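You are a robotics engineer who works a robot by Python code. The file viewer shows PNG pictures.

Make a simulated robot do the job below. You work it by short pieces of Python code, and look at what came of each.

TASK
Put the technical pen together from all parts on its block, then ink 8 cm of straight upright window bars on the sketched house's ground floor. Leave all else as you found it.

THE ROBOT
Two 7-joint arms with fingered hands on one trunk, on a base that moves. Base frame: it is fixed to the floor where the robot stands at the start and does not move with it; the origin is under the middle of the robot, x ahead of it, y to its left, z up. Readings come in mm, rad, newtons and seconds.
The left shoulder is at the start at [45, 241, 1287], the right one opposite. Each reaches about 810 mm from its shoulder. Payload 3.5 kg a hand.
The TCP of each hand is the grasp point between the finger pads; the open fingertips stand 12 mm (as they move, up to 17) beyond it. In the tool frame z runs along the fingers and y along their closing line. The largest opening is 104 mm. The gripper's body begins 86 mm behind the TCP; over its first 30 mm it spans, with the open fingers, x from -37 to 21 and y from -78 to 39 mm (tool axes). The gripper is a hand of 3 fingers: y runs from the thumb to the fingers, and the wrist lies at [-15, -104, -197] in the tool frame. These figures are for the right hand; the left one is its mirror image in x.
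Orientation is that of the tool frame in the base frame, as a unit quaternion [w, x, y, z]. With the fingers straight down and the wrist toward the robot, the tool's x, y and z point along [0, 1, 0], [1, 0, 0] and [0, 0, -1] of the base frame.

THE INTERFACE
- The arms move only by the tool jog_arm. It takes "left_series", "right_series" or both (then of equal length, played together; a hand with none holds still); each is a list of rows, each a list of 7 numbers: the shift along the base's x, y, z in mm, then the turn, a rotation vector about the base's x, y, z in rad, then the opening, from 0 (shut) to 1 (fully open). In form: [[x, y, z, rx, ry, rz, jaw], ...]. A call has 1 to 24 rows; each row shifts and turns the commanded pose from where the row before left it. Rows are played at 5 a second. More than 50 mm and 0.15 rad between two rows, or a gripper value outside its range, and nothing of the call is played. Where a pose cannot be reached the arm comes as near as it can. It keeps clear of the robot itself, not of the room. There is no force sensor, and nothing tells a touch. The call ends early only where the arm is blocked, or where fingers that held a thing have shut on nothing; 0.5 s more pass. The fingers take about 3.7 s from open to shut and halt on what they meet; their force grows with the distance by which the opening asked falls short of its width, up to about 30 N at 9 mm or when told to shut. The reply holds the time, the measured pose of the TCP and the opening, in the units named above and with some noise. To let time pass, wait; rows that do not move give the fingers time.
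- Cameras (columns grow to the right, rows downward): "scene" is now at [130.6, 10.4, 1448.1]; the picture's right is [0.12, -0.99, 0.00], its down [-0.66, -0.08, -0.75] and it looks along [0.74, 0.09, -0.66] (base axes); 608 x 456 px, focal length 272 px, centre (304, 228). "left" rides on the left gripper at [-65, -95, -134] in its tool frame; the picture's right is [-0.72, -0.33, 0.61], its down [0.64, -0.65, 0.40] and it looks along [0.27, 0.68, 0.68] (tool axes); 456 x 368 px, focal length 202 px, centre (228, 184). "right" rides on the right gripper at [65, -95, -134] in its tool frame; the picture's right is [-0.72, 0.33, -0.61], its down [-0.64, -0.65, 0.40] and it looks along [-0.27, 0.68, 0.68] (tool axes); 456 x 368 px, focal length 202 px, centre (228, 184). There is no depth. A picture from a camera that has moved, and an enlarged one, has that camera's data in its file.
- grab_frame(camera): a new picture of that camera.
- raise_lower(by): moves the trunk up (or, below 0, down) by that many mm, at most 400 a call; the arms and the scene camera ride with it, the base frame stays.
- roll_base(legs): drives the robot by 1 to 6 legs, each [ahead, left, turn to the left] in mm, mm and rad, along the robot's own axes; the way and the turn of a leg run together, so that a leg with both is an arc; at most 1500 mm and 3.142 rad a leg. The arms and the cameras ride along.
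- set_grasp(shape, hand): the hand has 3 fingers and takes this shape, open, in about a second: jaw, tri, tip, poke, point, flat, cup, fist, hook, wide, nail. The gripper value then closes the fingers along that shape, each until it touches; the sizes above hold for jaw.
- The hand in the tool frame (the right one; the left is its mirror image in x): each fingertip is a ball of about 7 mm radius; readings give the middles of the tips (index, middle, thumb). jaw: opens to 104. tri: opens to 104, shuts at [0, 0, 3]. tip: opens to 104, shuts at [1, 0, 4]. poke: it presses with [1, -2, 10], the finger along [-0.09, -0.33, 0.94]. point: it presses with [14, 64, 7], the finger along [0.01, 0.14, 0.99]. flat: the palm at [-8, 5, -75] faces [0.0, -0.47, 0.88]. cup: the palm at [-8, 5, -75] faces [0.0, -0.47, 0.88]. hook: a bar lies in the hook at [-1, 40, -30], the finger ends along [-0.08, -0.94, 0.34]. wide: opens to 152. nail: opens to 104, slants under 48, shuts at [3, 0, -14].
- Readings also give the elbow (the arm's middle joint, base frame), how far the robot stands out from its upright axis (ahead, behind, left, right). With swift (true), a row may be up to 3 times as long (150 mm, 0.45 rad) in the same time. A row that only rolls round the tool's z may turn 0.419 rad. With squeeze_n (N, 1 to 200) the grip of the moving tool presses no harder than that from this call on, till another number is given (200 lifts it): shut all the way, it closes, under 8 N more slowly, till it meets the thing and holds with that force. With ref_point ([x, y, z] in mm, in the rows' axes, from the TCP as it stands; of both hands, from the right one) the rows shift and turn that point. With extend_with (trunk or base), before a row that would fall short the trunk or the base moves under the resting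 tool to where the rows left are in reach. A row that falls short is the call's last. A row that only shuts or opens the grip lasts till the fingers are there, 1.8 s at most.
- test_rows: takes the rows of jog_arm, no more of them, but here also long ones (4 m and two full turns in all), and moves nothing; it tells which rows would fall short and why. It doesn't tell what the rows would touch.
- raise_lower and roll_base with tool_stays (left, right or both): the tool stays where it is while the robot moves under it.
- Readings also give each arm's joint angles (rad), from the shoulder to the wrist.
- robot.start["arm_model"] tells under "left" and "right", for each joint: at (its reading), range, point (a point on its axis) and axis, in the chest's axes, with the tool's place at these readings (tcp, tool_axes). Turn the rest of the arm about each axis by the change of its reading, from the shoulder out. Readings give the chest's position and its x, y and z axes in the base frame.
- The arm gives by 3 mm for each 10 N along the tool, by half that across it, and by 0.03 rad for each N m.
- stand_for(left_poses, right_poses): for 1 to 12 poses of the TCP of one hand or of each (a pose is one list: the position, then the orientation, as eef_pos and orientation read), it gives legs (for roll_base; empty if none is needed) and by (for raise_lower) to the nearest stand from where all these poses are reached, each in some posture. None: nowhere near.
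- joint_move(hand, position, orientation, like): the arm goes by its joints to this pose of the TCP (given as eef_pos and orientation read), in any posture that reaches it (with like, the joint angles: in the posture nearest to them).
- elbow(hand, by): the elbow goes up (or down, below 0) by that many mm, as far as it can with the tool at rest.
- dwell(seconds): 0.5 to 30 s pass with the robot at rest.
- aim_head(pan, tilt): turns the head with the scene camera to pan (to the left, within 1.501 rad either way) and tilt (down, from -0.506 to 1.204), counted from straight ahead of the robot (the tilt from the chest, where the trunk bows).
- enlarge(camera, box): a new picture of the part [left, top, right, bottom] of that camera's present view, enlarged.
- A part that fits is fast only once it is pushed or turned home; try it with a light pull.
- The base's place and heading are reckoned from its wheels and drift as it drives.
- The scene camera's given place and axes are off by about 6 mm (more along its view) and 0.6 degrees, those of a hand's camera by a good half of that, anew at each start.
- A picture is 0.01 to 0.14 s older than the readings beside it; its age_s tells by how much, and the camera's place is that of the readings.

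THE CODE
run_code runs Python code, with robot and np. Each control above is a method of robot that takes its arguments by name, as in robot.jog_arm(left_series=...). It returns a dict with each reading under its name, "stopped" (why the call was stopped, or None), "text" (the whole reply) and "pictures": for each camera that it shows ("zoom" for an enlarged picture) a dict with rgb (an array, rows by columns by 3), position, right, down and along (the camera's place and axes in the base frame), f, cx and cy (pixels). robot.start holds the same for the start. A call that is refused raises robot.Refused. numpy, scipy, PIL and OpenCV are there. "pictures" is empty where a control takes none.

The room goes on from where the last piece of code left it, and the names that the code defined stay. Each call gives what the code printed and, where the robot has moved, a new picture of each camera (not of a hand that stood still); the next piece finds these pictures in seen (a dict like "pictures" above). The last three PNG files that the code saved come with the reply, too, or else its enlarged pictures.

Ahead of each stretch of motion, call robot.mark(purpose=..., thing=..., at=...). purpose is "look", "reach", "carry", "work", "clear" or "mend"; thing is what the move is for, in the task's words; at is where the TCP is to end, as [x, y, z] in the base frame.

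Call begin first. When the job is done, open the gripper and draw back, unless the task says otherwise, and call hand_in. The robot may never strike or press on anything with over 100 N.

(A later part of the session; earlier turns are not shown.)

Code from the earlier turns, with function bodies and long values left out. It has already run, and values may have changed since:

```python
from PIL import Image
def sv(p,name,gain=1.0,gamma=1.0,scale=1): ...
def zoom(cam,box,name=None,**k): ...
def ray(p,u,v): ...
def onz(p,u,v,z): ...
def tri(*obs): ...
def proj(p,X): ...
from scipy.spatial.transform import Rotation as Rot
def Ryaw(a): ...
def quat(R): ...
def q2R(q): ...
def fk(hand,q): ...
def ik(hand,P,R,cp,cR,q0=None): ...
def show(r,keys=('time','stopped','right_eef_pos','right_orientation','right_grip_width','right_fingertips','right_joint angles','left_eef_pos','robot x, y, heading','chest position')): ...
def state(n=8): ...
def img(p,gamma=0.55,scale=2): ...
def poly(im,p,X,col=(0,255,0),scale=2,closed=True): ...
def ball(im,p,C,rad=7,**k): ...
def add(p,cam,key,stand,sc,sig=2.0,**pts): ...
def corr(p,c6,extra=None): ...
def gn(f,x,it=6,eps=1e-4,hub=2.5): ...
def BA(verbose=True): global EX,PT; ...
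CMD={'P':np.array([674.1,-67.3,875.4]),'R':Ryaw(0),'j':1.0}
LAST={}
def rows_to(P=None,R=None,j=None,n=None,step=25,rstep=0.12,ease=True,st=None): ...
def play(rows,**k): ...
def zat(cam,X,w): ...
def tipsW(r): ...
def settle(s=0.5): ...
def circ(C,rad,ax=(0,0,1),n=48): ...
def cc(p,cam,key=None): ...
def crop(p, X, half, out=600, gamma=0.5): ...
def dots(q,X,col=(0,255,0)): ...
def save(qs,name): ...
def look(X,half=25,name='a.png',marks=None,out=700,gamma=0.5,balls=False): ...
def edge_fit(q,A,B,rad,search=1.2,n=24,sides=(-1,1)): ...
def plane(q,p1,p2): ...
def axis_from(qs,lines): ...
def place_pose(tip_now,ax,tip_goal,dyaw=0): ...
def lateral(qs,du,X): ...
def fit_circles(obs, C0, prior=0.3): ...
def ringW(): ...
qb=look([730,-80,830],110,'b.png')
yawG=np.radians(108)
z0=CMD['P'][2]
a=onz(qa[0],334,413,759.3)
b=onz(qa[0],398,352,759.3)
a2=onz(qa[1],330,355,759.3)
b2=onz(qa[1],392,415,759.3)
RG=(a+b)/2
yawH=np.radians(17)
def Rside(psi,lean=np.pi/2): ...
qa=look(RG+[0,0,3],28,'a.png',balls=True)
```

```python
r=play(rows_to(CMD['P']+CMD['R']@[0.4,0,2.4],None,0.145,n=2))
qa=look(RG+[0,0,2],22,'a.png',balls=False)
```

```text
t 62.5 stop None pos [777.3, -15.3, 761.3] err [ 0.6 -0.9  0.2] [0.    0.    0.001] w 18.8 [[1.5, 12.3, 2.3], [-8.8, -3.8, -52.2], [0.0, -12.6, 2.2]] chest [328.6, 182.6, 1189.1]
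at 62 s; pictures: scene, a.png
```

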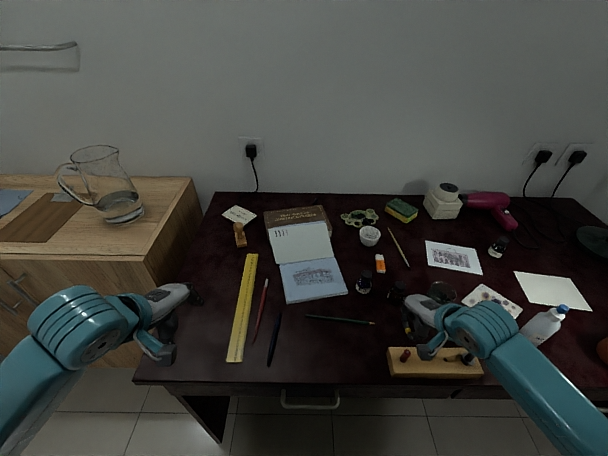

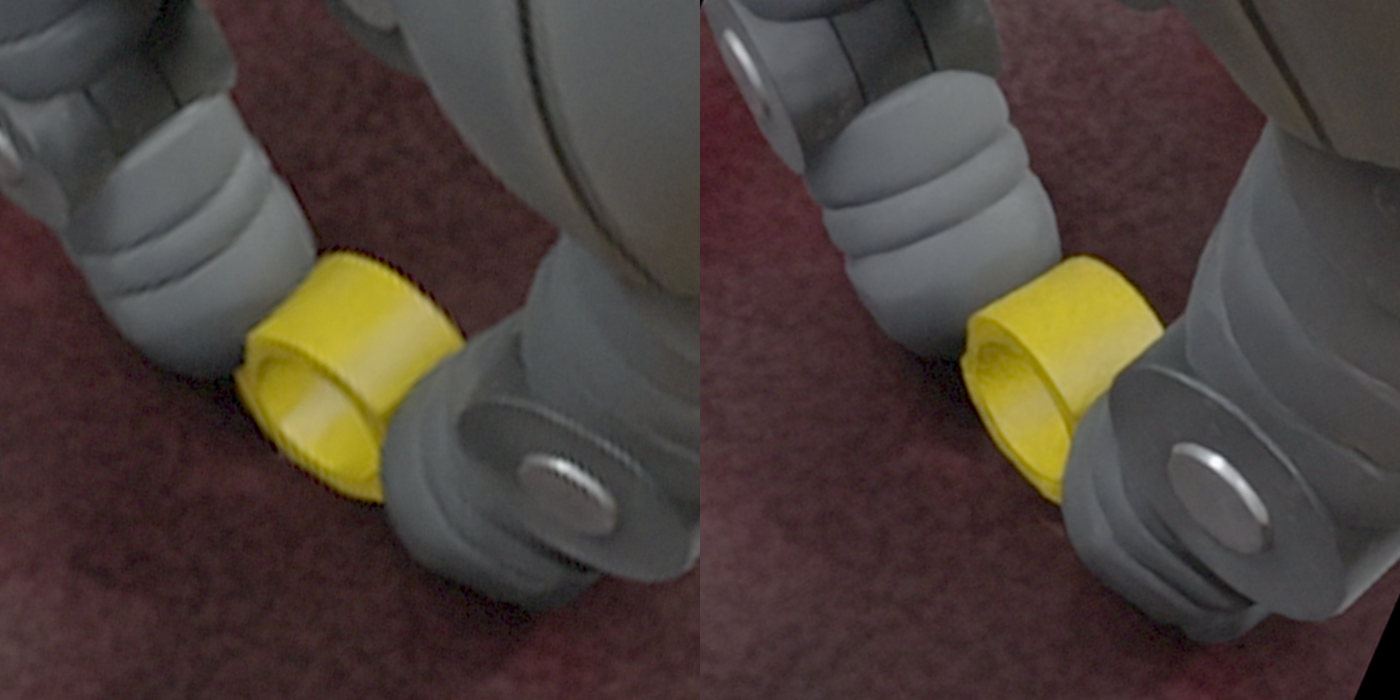

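```python
r=play(rows_to(CMD['P']+CMD['R']@[-1.0,0,0],n=1)+rows_to(j=0,n=1),squeeze_n=5)
qa=look(RG+[0,0,2],22,'a.png',balls=False)
r=settle()
qb=look(RG+[0,0,2],22,'b.png',balls=False)
```

```text
t 63.1 stop None pos [777.3, -15.2, 761.3] err [0.4 0.1 0.2] [0.    0.    0.001] w 17.9 [[1.1, 11.5, 3.1], [-7.3, -3.0, -57.2], [0.0, -12.6, 2.2]] chest [328.6, 182.6, 1189.1]
settled [777.6, -15.2, 761.4] err [0.7 0.1 0.3] [ 0.004 -0.001 -0.   ] w 17.3 [[1.1, 11.5, 3.1], [-7.8, -2.3, -57.9], [0.0, -12.6, 2.2]]
at 64 s; pictures: scene, a.png, b.png
```

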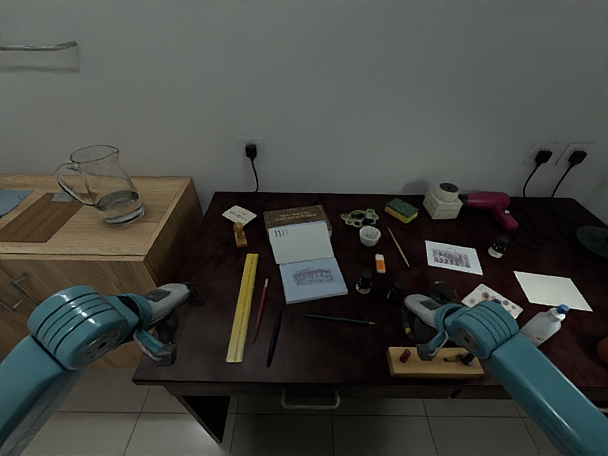

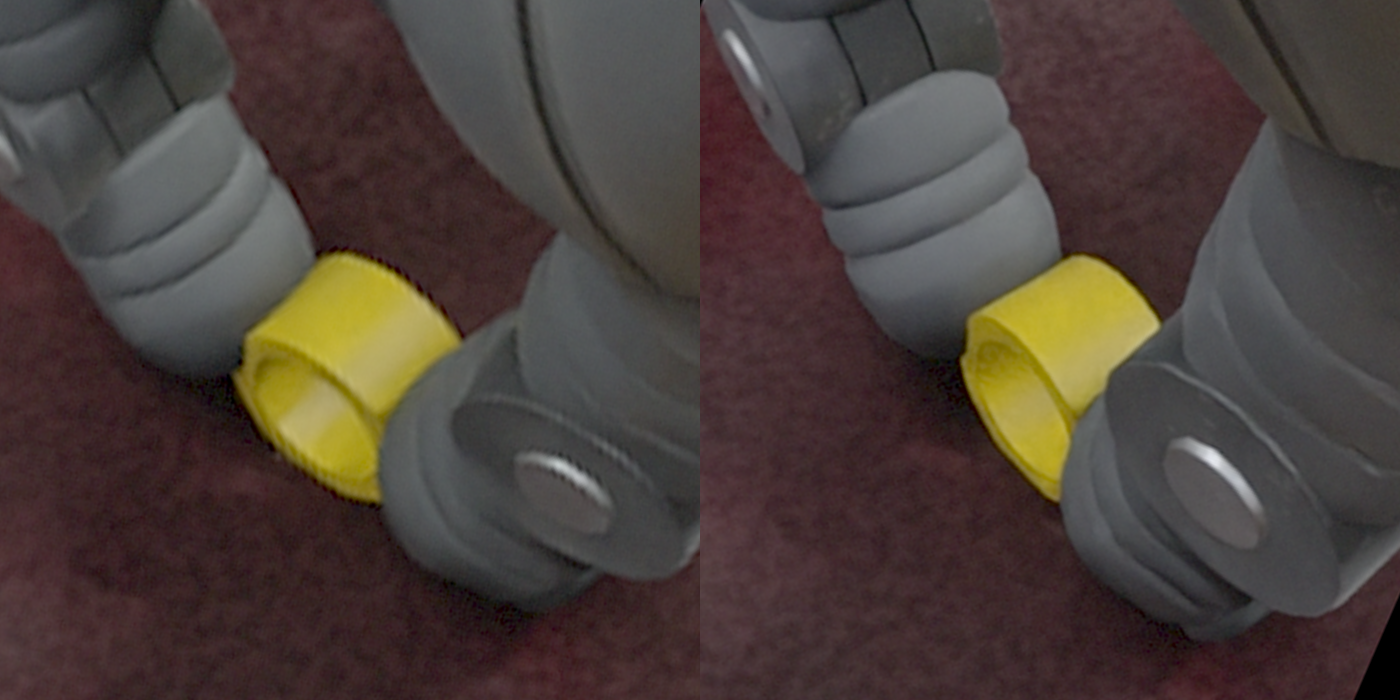

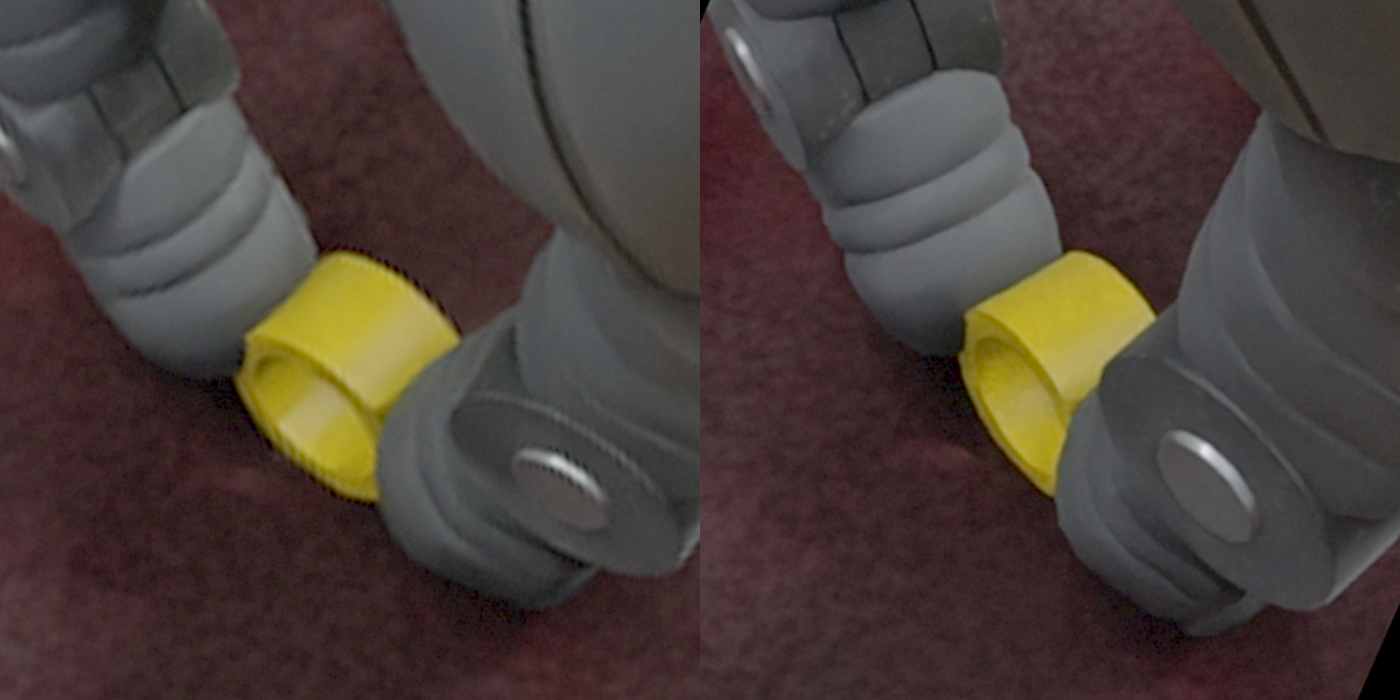

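```python
def handzoom(box=(195,208,245,248)):
    return img(zoom('right',list(box)),0.5,1)
HZ=[handzoom()]
robot.mark(purpose='carry',thing='yellow ring over the cartridge onto the section neck',at=[712,-119,821])
r=play(rows_to(CMD['P']+[0,0,12],n=2));HZ.append(handzoom())
r=settle(1.0);HZ.append(handzoom())
Image.fromarray(np.hstack(HZ)).save('b.png')
qa=look(RG+[0,0,11],22,'a.png',balls=False)
```

```text
t 64.5 stop None pos [778.2, -14.6, 772.2] err [ 1.3  0.7 -0.9] [ 0.003  0.    -0.001] w 18.0 [[1.1, 11.5, 3.1], [-7.8, -2.3, -57.9], [0.4, -13.1, 2.1]] chest [329.0, 182.5, 1189.0]
settled [778.2, -14.7, 772.0] err [ 1.3  0.6 -1.1] [ 0.003  0.    -0.001] w 12.6 [[0.8, 11.0, 2.4], [-7.8, -2.3, -57.9], [0.4, -12.3, 1.8]]
at 65 s; pictures: scene, right, b.png, a.png
```

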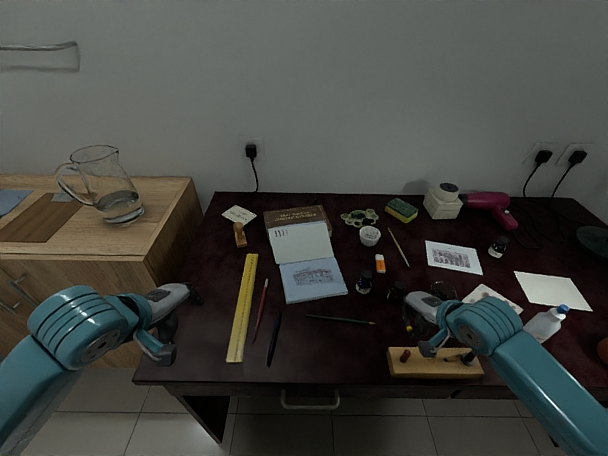

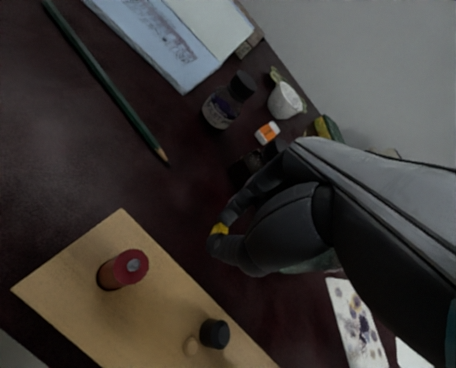

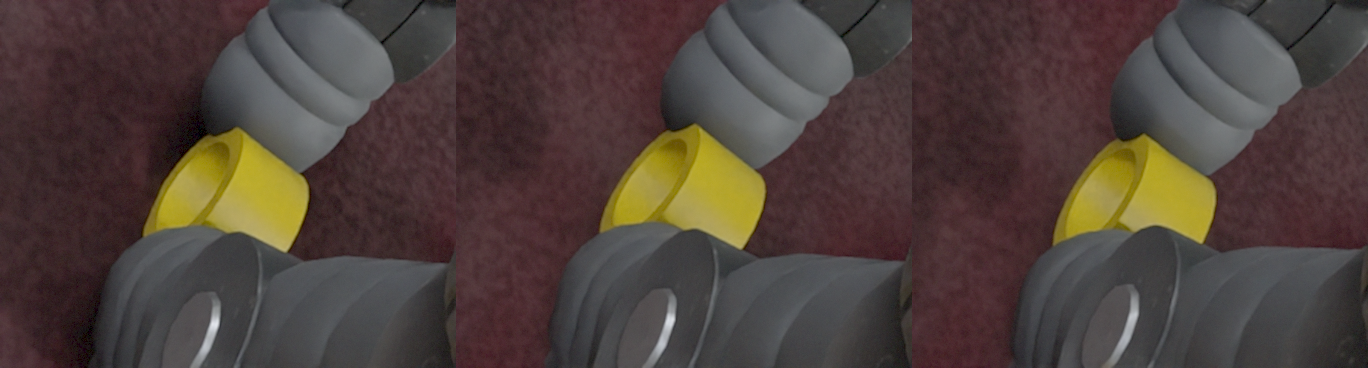

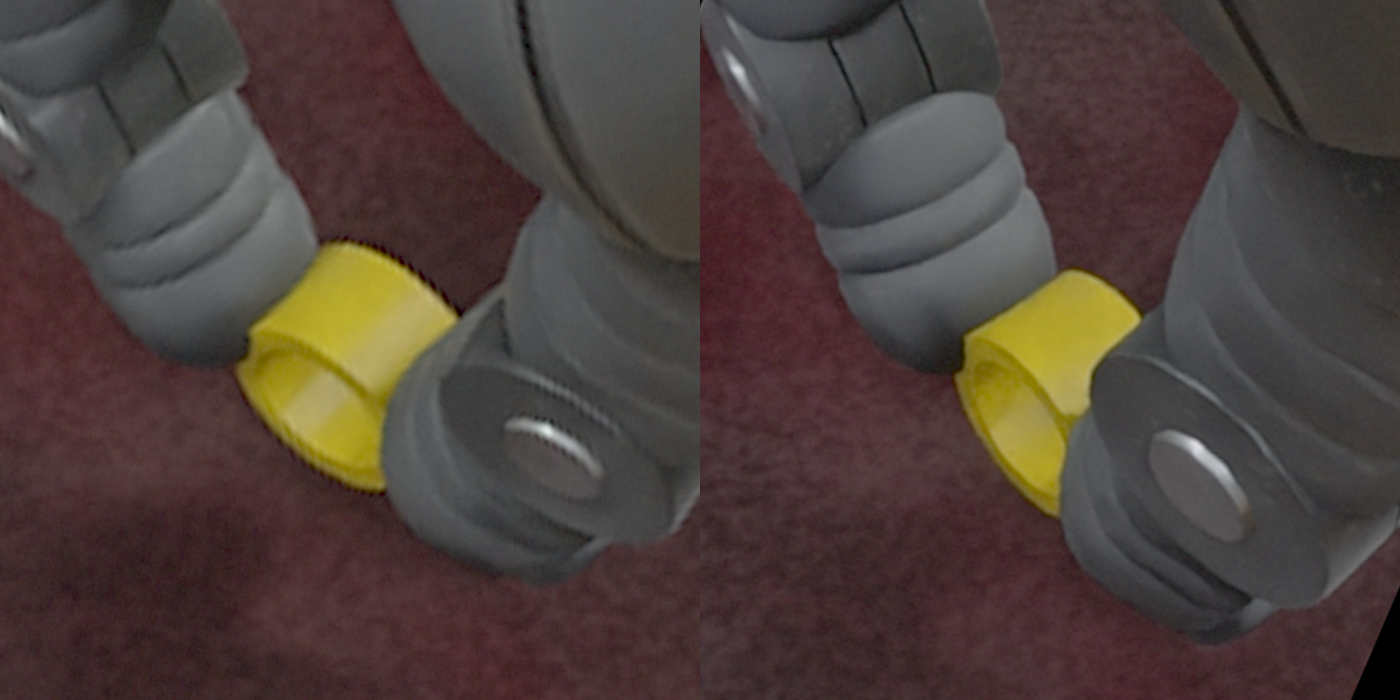

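```python
HZ=HZ[-1:]
r=settle(0.7);HZ.append(handzoom())
r=settle(0.7);HZ.append(handzoom())
Image.fromarray(np.hstack(HZ)).save('b.png')
def ymask(a):
    a=a.astype(int);m=(a[...,0]-a[...,2]>60)&(a[...,1]-a[...,2]>50);v,u=np.nonzero(m)
    return (int(m.sum()),round(u.mean(),1),round(v.mean(),1),u.min(),u.max(),v.min()) if m.sum() else None
for a in HZ: print(ymask(a))
```

```text
settled [778.3, -14.6, 772.0] err [ 1.4  0.7 -1.1] [ 0.003  0.    -0.001] w 10.5 [[0.9, 11.1, 4.0], [-7.8, -2.3, -57.9], [-0.5, -12.0, 2.4]]
settled [778.3, -14.6, 772.0] err [ 1.4  0.7 -1.1] [ 0.003  0.    -0.001] w 5.5 [[0.4, 7.3, 4.0], [-8.5, -4.0, -52.7], [0.0, -8.1, 1.8]]
(11270, np.float64(226.5), np.float64(193.2), np.int64(141), np.int64(304), np.int64(134))
(10470, np.float64(220.6), np.float64(190.9), np.int64(138), np.int64(299), np.int64(135))
(4272, np.float64(134.2), np.float64(206.6), np.int64(94), np.int64(181), np.int64(147))
at 67 s; pictures: scene, right, b.png
```

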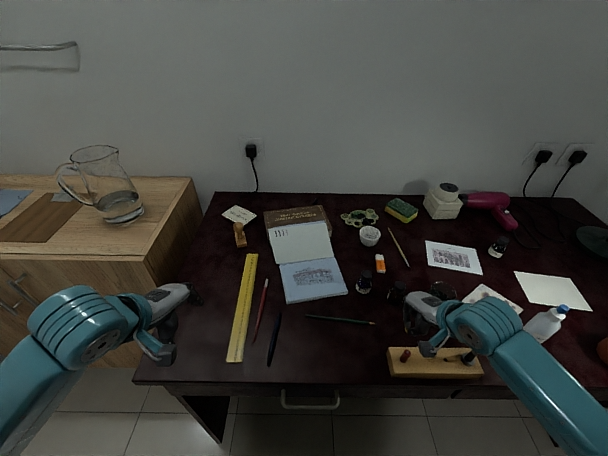

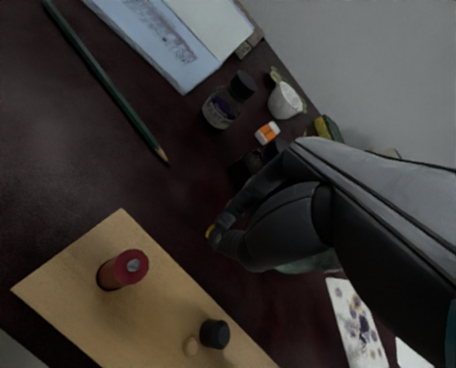

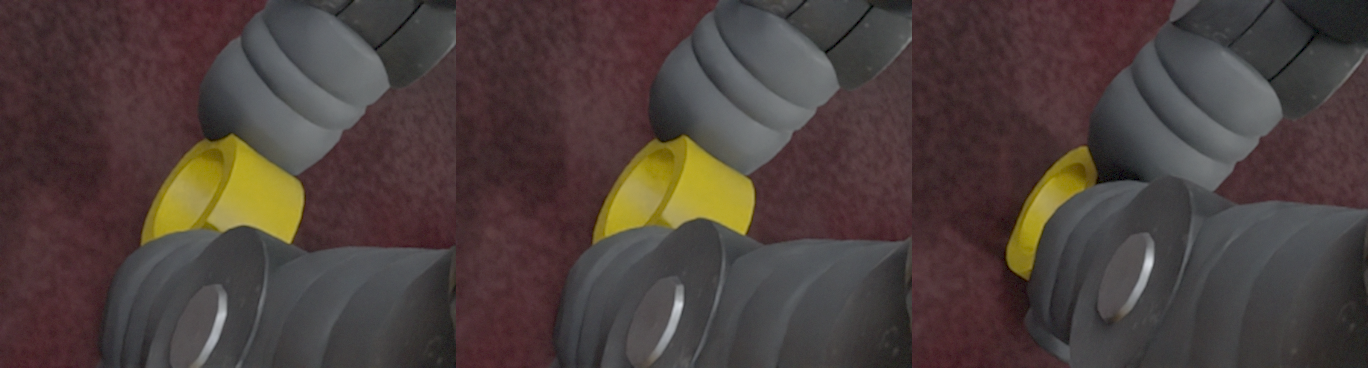

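```python
robot.mark(purpose='mend',thing='fallen yellow ring, nail pinch',at=[778,-15,745])
r=play(rows_to([772,-18,832],None,0.3,n=4))
r=robot.set_grasp(shape='nail',hand='right');CMD['j']=1.0;LAST.update(r);print(r['right_fingertips'])
qa=look(RG,25,'a.png')
r=play(rows_to([775,-17,800],Ryaw(0.45),0.23,n=14))
r=settle()
t=tipsW(r);print(t)
qb=look((t[0]+t[2])/2+[0,0,-10],55,'b.png',balls=True)
qc=look((t[0]+t[2])/2,30,'c.png',balls=False)
```

```text
t 68.2 stop None pos [772.1, -17.7, 830.8] err [ 0.1  0.3 -1.2] [ 0.002 -0.001 -0.001] w 30.4 [[-0.1, 22.8, 4.7], [-8.2, -3.5, -47.8], [-0.4, -22.2, 2.7]] chest [328.9, 182.5, 1189.0]
[[-0.1, 57.1, 3.1], [-8.2, -3.5, -47.8], [-0.5, -59.2, 2.7]]
t 72.4 stop None pos [776.1, -16.5, 798.3] err [ 1.1  0.5 -1.7] [0.001 0.002 0.004] w 28.0 [[2.1, 20.9, -14.4], [-8.7, -3.8, -47.6], [2.1, -22.8, -14.7]] chest [329.0, 182.5, 1189.0]
settled [776.0, -16.5, 798.2] err [ 1.   0.5 -1.8] [0.001 0.002 0.004] w 25.1 [[1.8, 19.0, -13.9], [-7.8, -4.2, -46.6], [1.7, -20.9, -15.1]]
[array([792.31344743,  -6.57090465, 812.08288509]), array([775.72172239, -25.40107649, 844.79113004]), array([756.49417003, -24.14635627, 813.32500687])]
at 73 s; pictures: scene, right, a.png, b.png, c.png
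```

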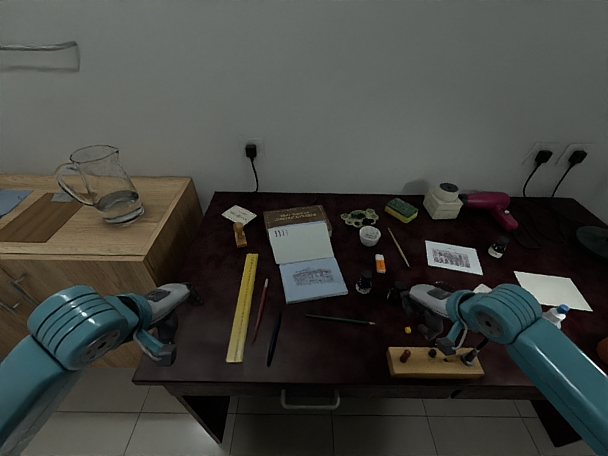

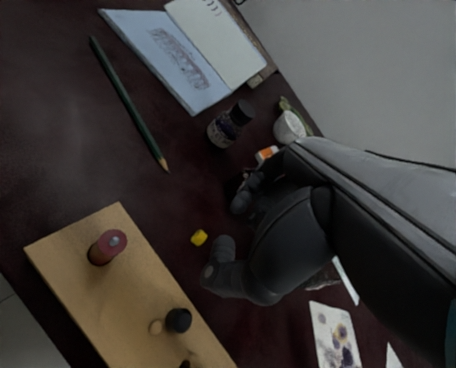

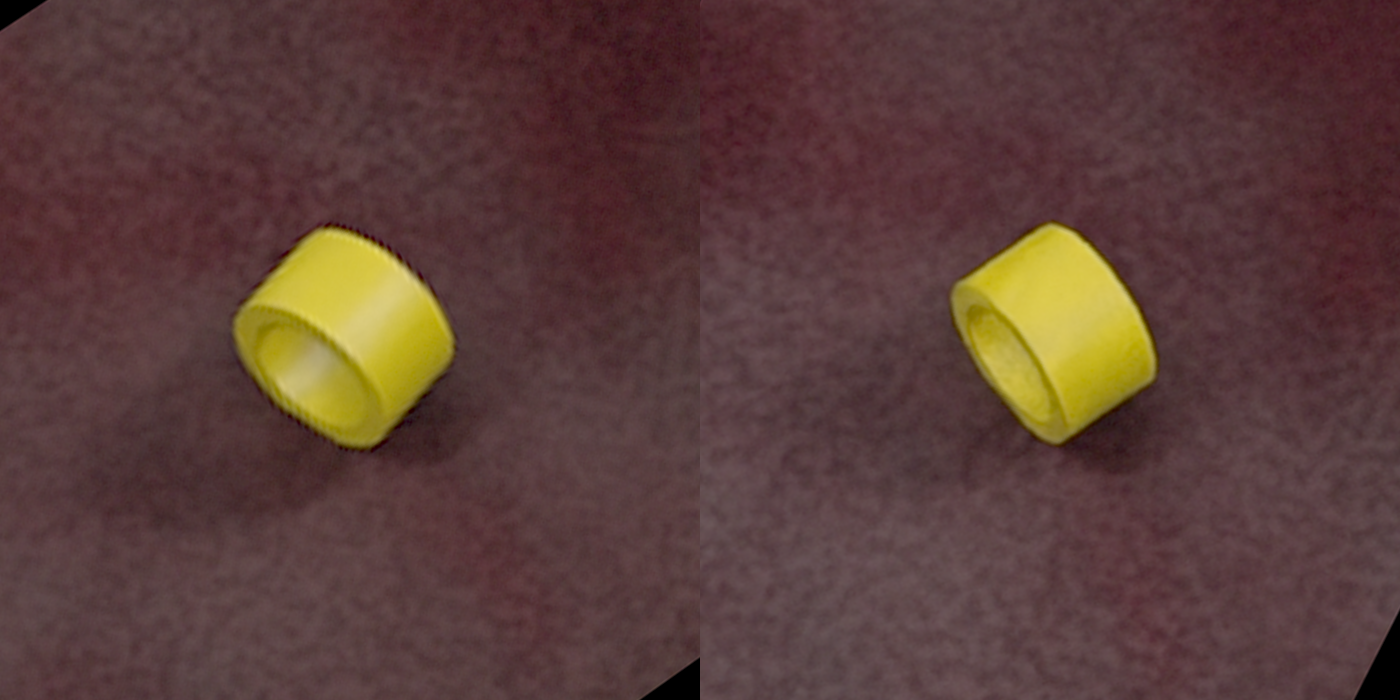

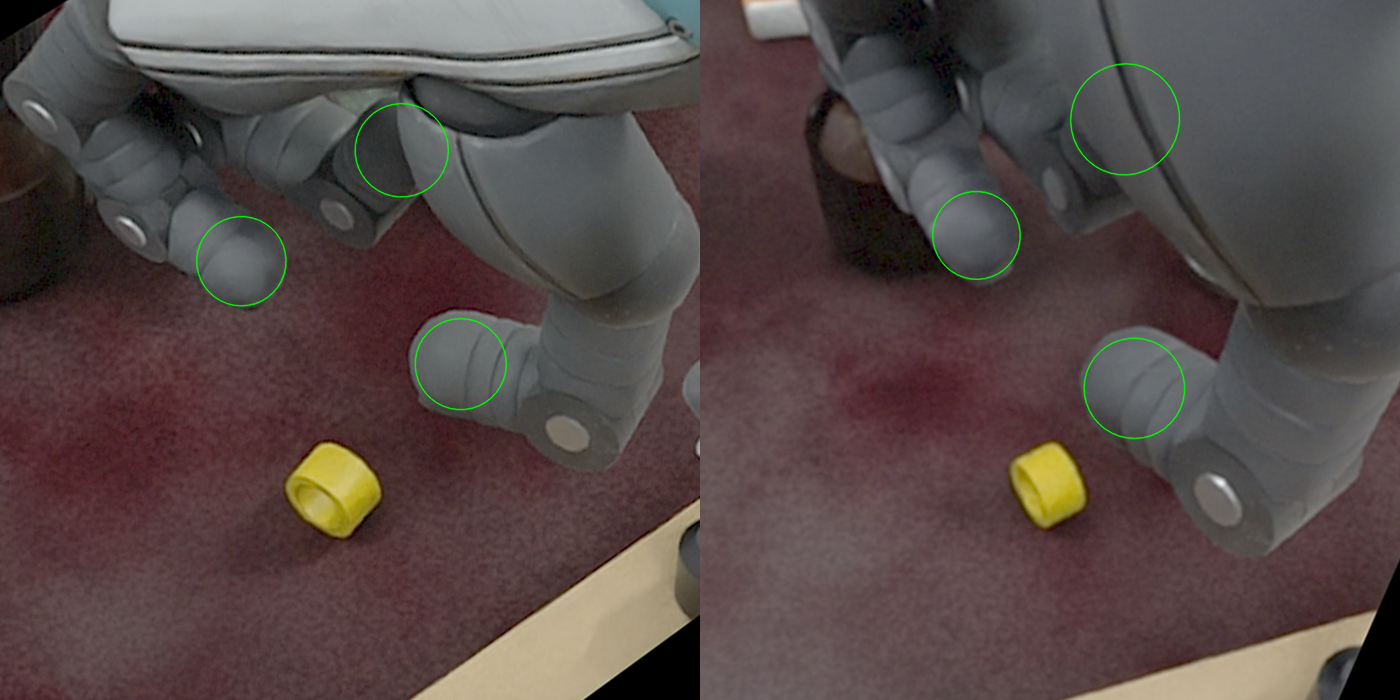

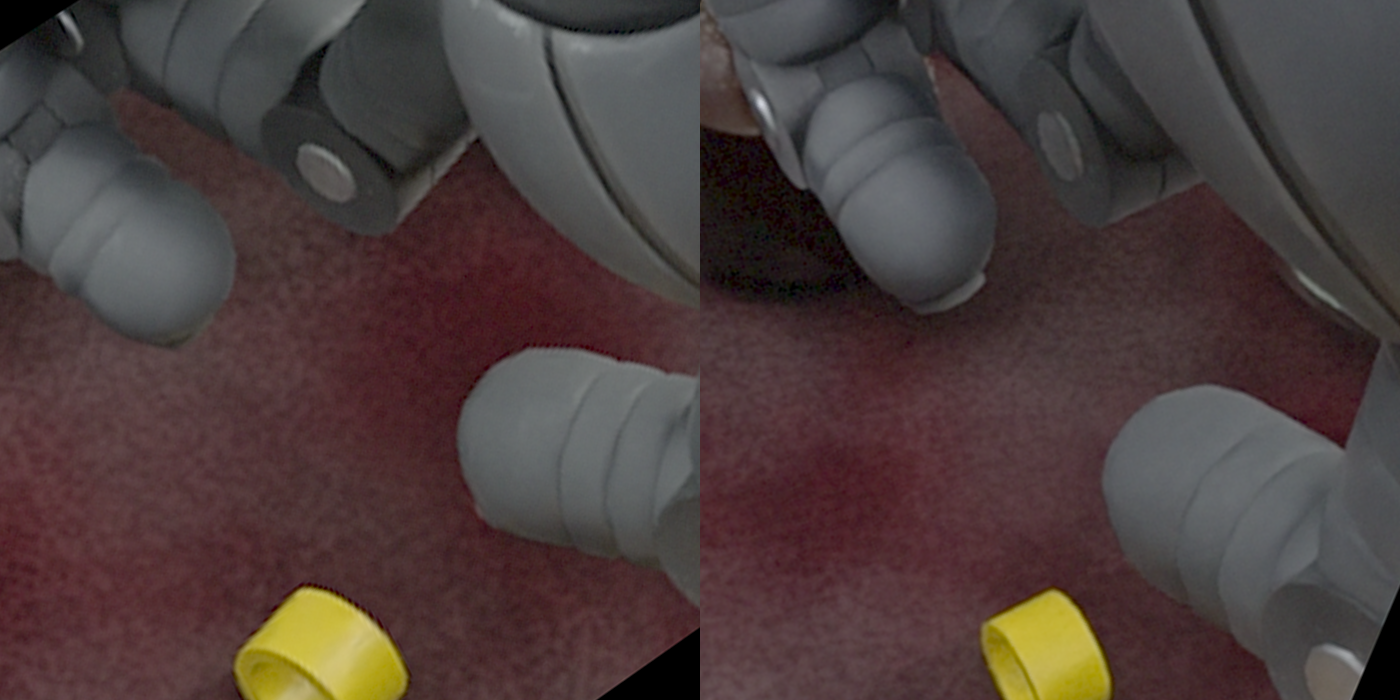

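```python
a=onz(qa[0],312,372,759.3);b=onz(qa[0],378,301,759.3);print(a,b,np.degrees(np.arctan2(*(a-b)[1::-1])))
a2=onz(qa[1],312,362,759.3);b2=onz(qa[1],397,304,759.3);print(a2,b2,np.degrees(np.arctan2(*(a2-b2)[1::-1])))
RG=(a+b)/2
print(tri((qb[0],334,489),(qb[1],347,485)))
Rn=Ryaw(np.radians(19))
Pn=RG+[0.5,-0.8,0]-Rn@np.array([2.3,-4.6,0]);Pn[2]=764
r=play(rows_to(Pn-[1.0,0.3,0],Rn,0.19,n=4))
r=settle()
qb=look(RG+[-6,-3,14],55,'b.png',balls=True)
qc=look(RG+[0,0,8],28,'c.png',balls=True)
```

```text
[776.81059056 -11.05948311 759.3       ] [779.49096344 -18.31577266 759.3       ] 110.27353174039932
[776.82465055 -11.48500955 759.3       ] [779.6127541  -18.70608822 759.3       ] 111.11188595488974
(array([779.9, -15.8, 756.3]), [0.2, 0.2])
t 74.2 stop None pos [783.2, -16.9, 761.6] err [ 0.5 -0.4 -2.4] [ 0.    -0.003  0.009] w 20.6 [[3.4, 17.0, -13.8], [-9.1, -4.0, -48.4], [3.6, -18.1, -15.1]] chest [328.9, 182.5, 1189.0]
settled [783.2, -16.9, 761.1] err [ 0.5 -0.4 -2.9] [ 0.    -0.003  0.009] w 19.8 [[3.4, 17.0, -13.8], [-9.2, -3.8, -46.2], [3.6, -18.1, -15.1]]
at 75 s; pictures: scene, right, b.png, c.png
```

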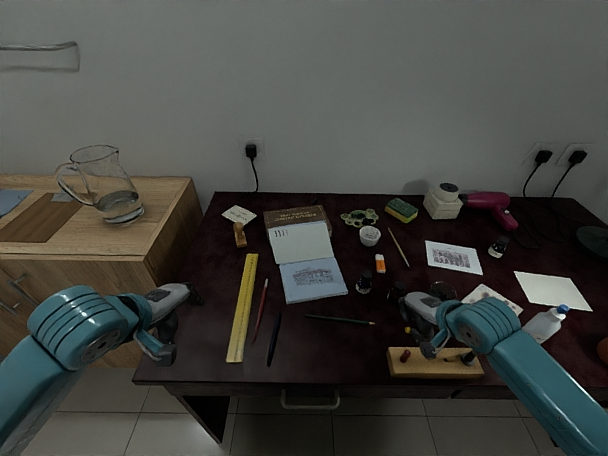

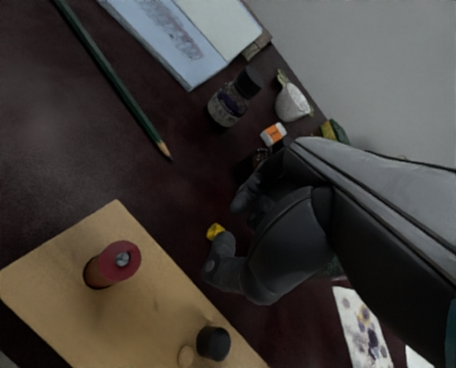

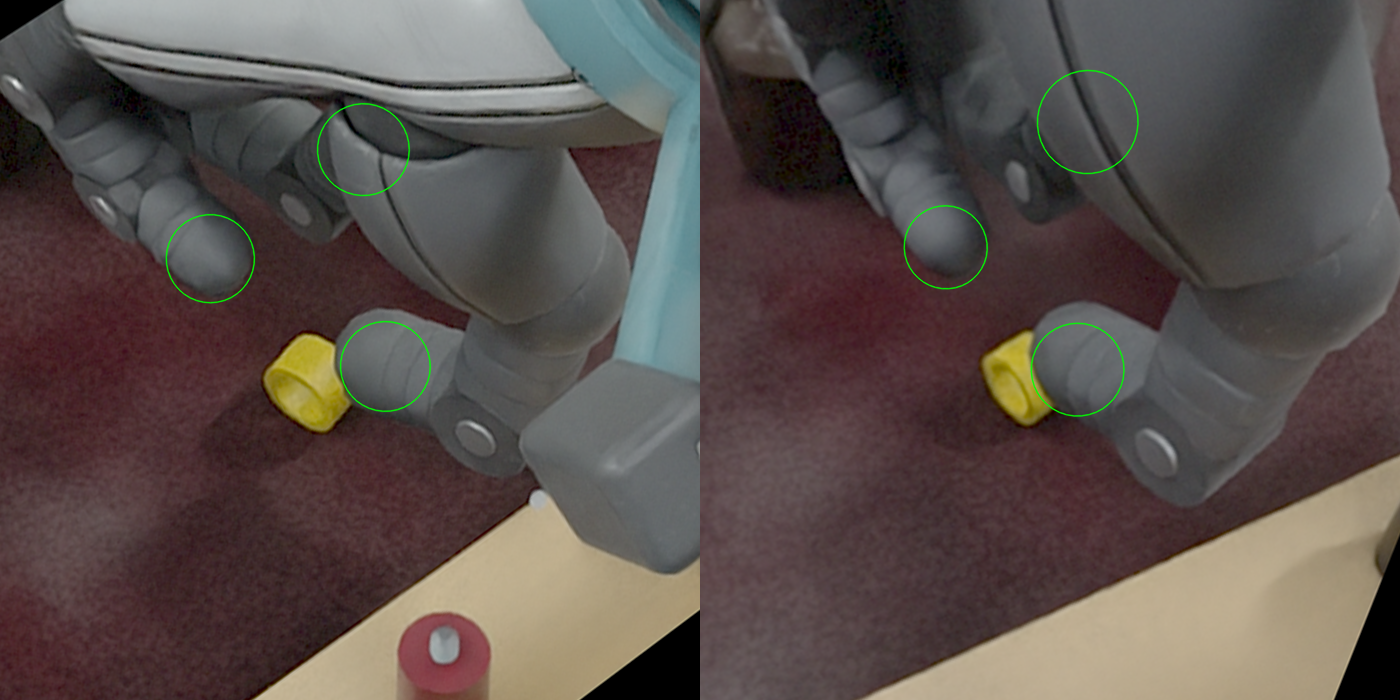

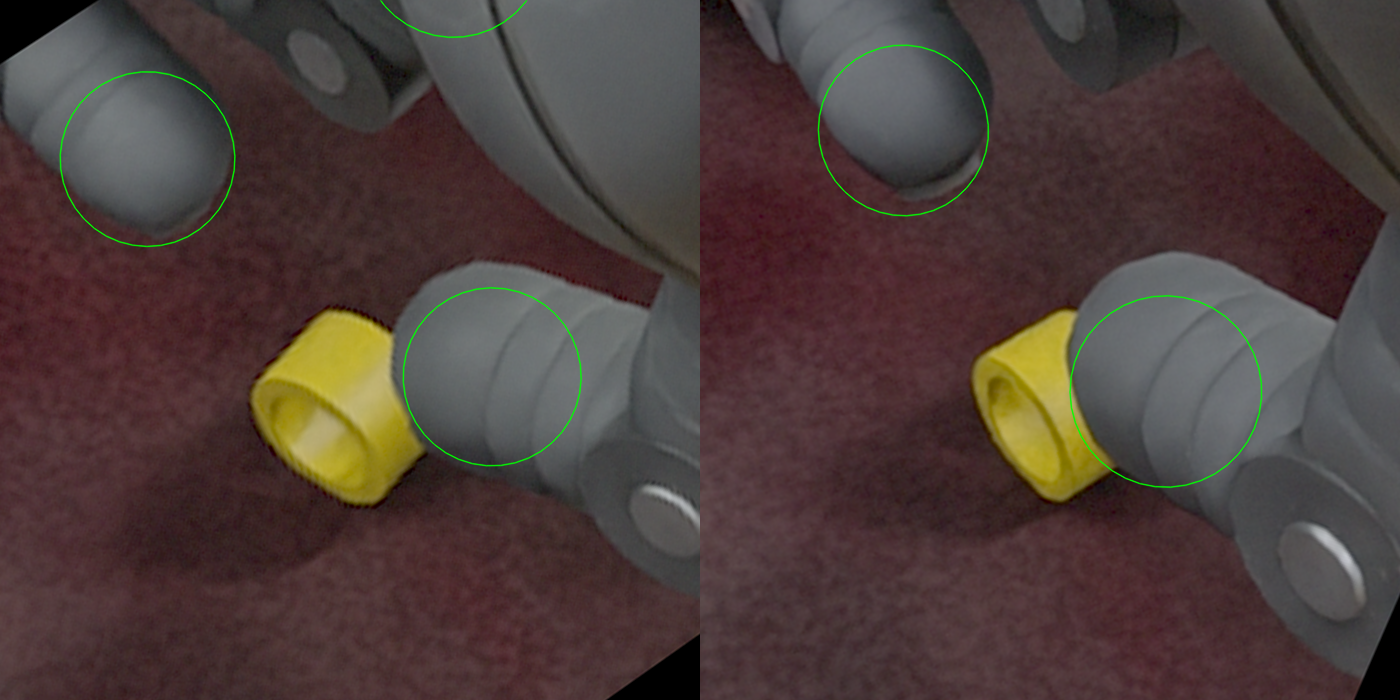

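```python
r=play(rows_to(CMD['P']+[0,0,-19],None,None,n=4))
qb=look(RG+[-6,-3,14],55,'b.png',balls=True)
qc=look(RG+[3,1,2],24,'c.png',balls=True)
```

```text
t 75.7 stop None pos [783.6, -16.5, 743.6] err [ 0.9 -0.  -1.4] [ 0.    -0.003  0.009] w 19.8 [[1.9, 17.2, -14.5], [-9.2, -3.8, -46.2], [3.6, -18.1, -15.1]] chest [329.0, 182.5, 1189.0]
at 76 s; pictures: scene, right, b.png, c.png
```

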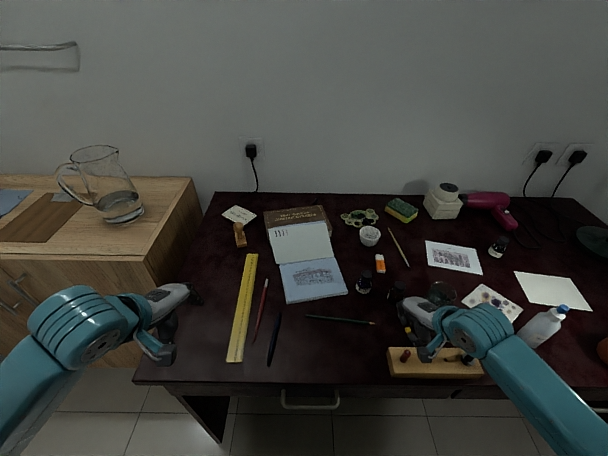

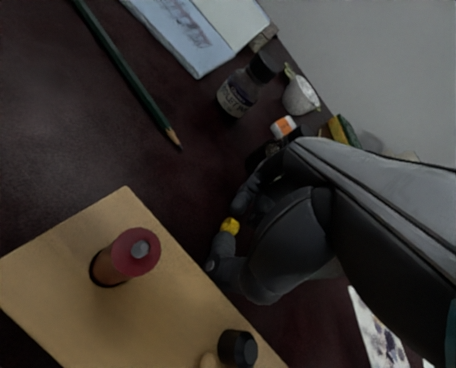

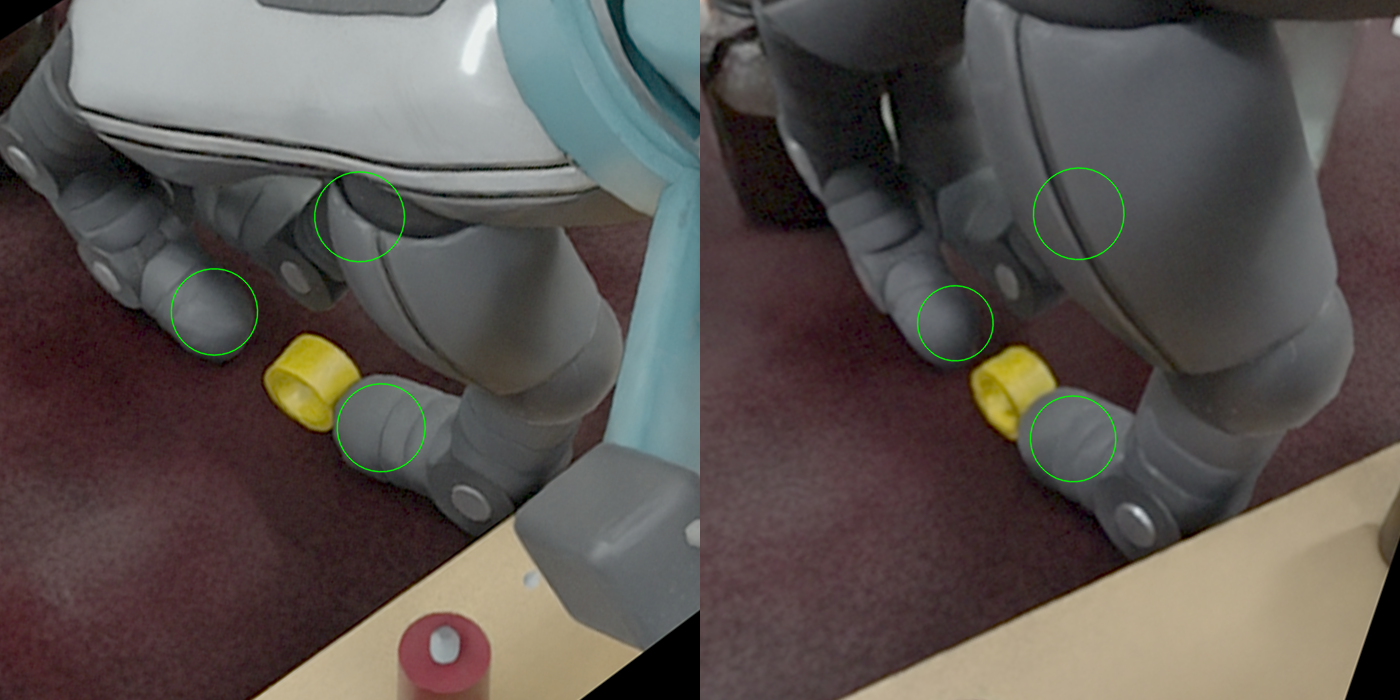

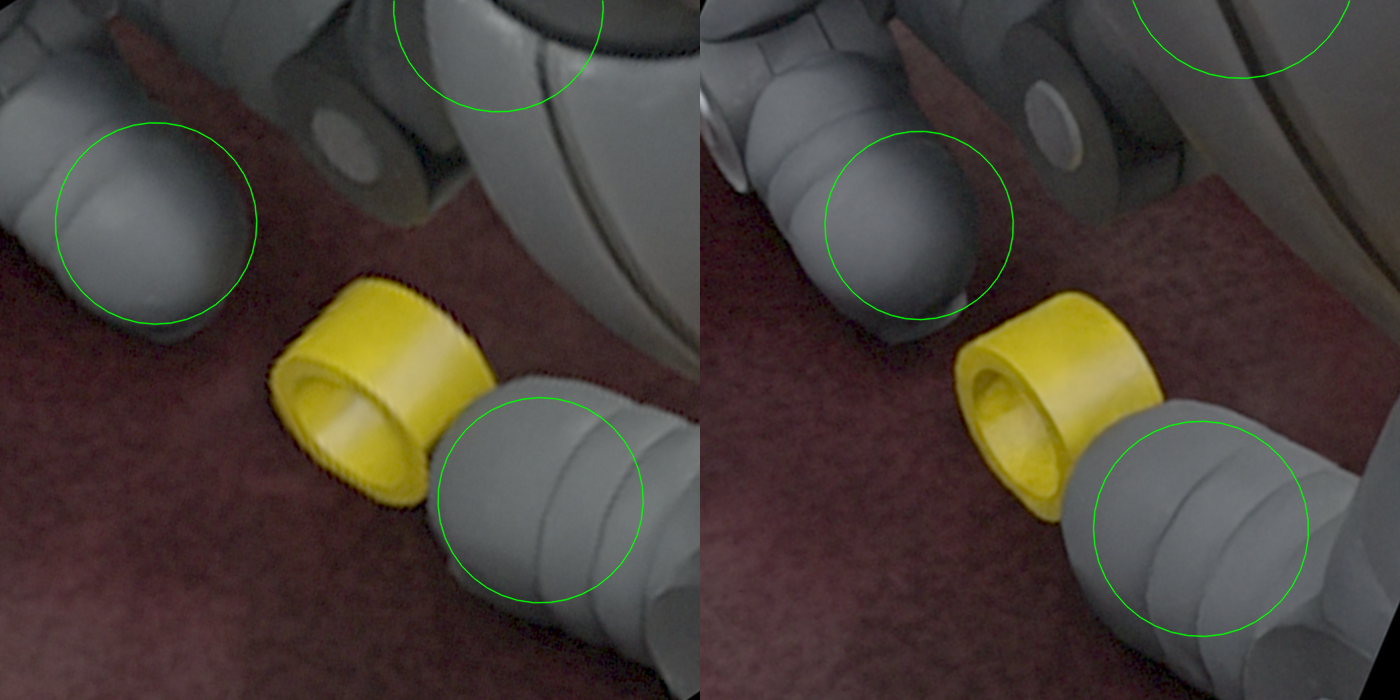

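```python
r=play(rows_to(CMD['P']+[0,0,-2.5],None,None,n=1))
qb=look(RG+[3,1,2],24,'b.png',balls=True)
r=play(rows_to(j=0,n=1),squeeze_n=5)
qc=look(RG+[3,1,2],24,'c.png',balls=True)
```

```text
t 76.2 stop None pos [783.0, -16.5, 743.8] err [ 0.3 -0.   1.3] [-0.001 -0.004  0.009] w 20.1 [[3.1, 16.5, -14.3], [-9.2, -3.8, -46.2], [3.6, -18.1, -15.1]] chest [328.6, 182.6, 1189.1]
t 77.5 stop None pos [783.0, -16.1, 743.4] err [0.3 0.4 0.9] [ 0.002 -0.004  0.009] w 10.8 [[2.5, 11.5, -13.5], [-9.0, -3.8, -51.7], [3.2, -13.1, -15.5]] chest [328.8, 182.7, 1189.1]
at 78 s; pictures: scene, right, b.png, c.png
```

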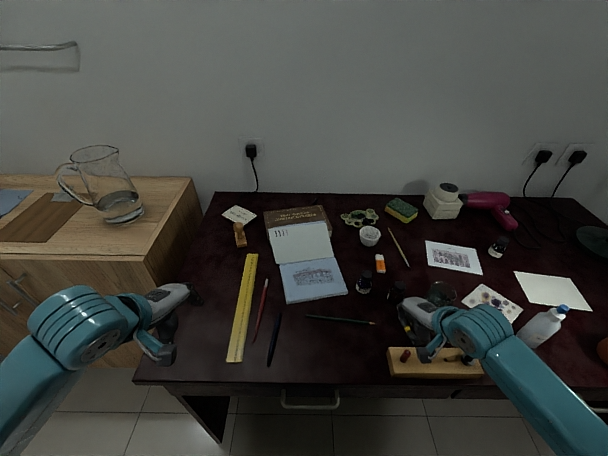

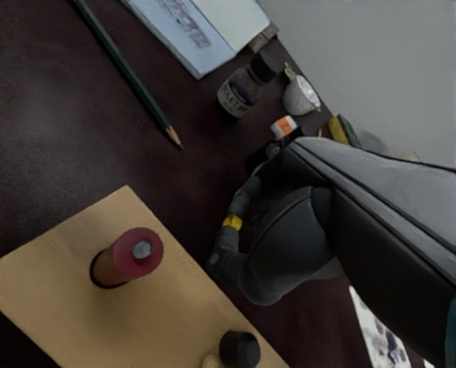

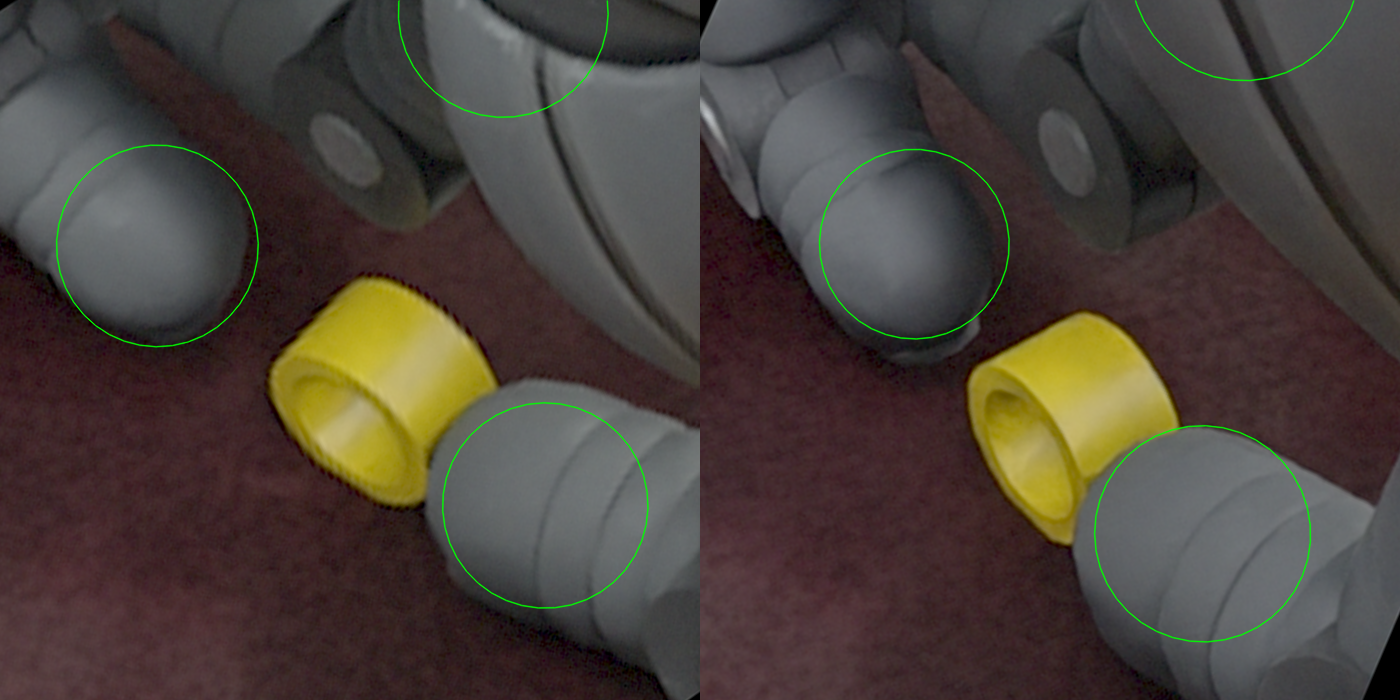

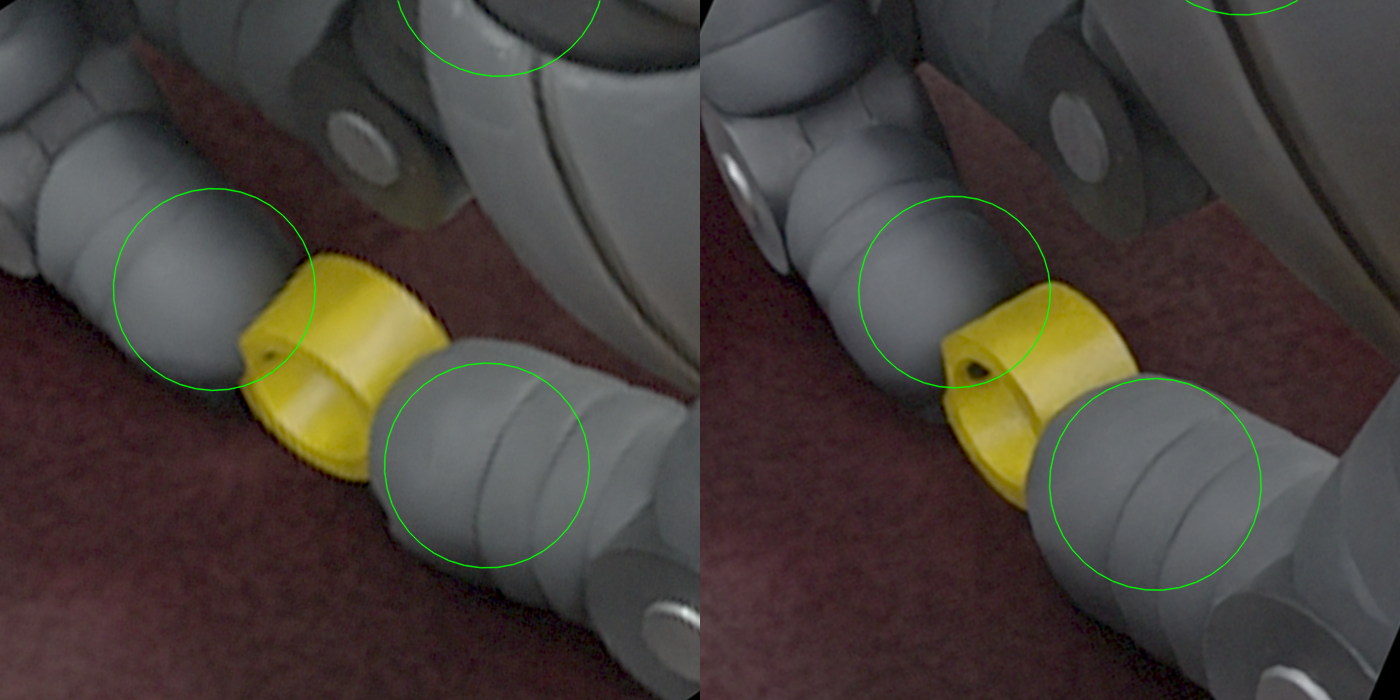

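```python
BX=(208,202,258,242)
HZ=[handzoom(BX)]
robot.mark(purpose='carry',thing='yellow ring over the cartridge onto the section neck',at=[718,-103,818])
r=play(rows_to(CMD['P']+[0,0,13],n=2));HZ.append(handzoom(BX))
r=settle(1.0);HZ.append(handzoom(BX))
Image.fromarray(np.hstack(HZ)).save('b.png')
for a in HZ: print(ymask(a))
qa=look(RG+[3,1,11],22,'a.png',balls=False)
```

```text
t 78.3 stop None pos [783.1, -16.7, 754.8] err [ 0.4 -0.2 -0.7] [ 0.    -0.003  0.009] w 8.0 [[2.7, 9.5, -12.9], [-9.5, -4.2, -56.5], [2.1, -12.7, -14.9]] chest [328.9, 182.5, 1189.0]
settled [783.1, -15.9, 754.1] err [ 0.4  0.6 -1.4] [ 0.    -0.003  0.009] w 8.0 [[2.7, 9.5, -12.9], [-9.5, -4.2, -56.5], [2.1, -12.7, -14.9]]
(15949, np.float64(229.0), np.float64(182.2), np.int64(129), np.int64(311), np.int64(107))
(14654, np.float64(222.1), np.float64(189.5), np.int64(121), np.int64(303), np.int64(116))
(14714, np.float64(222.0), np.float64(189.5), np.int64(122), np.int64(303), np.int64(116))
at 79 s; pictures: scene, right, b.png, a.png
```

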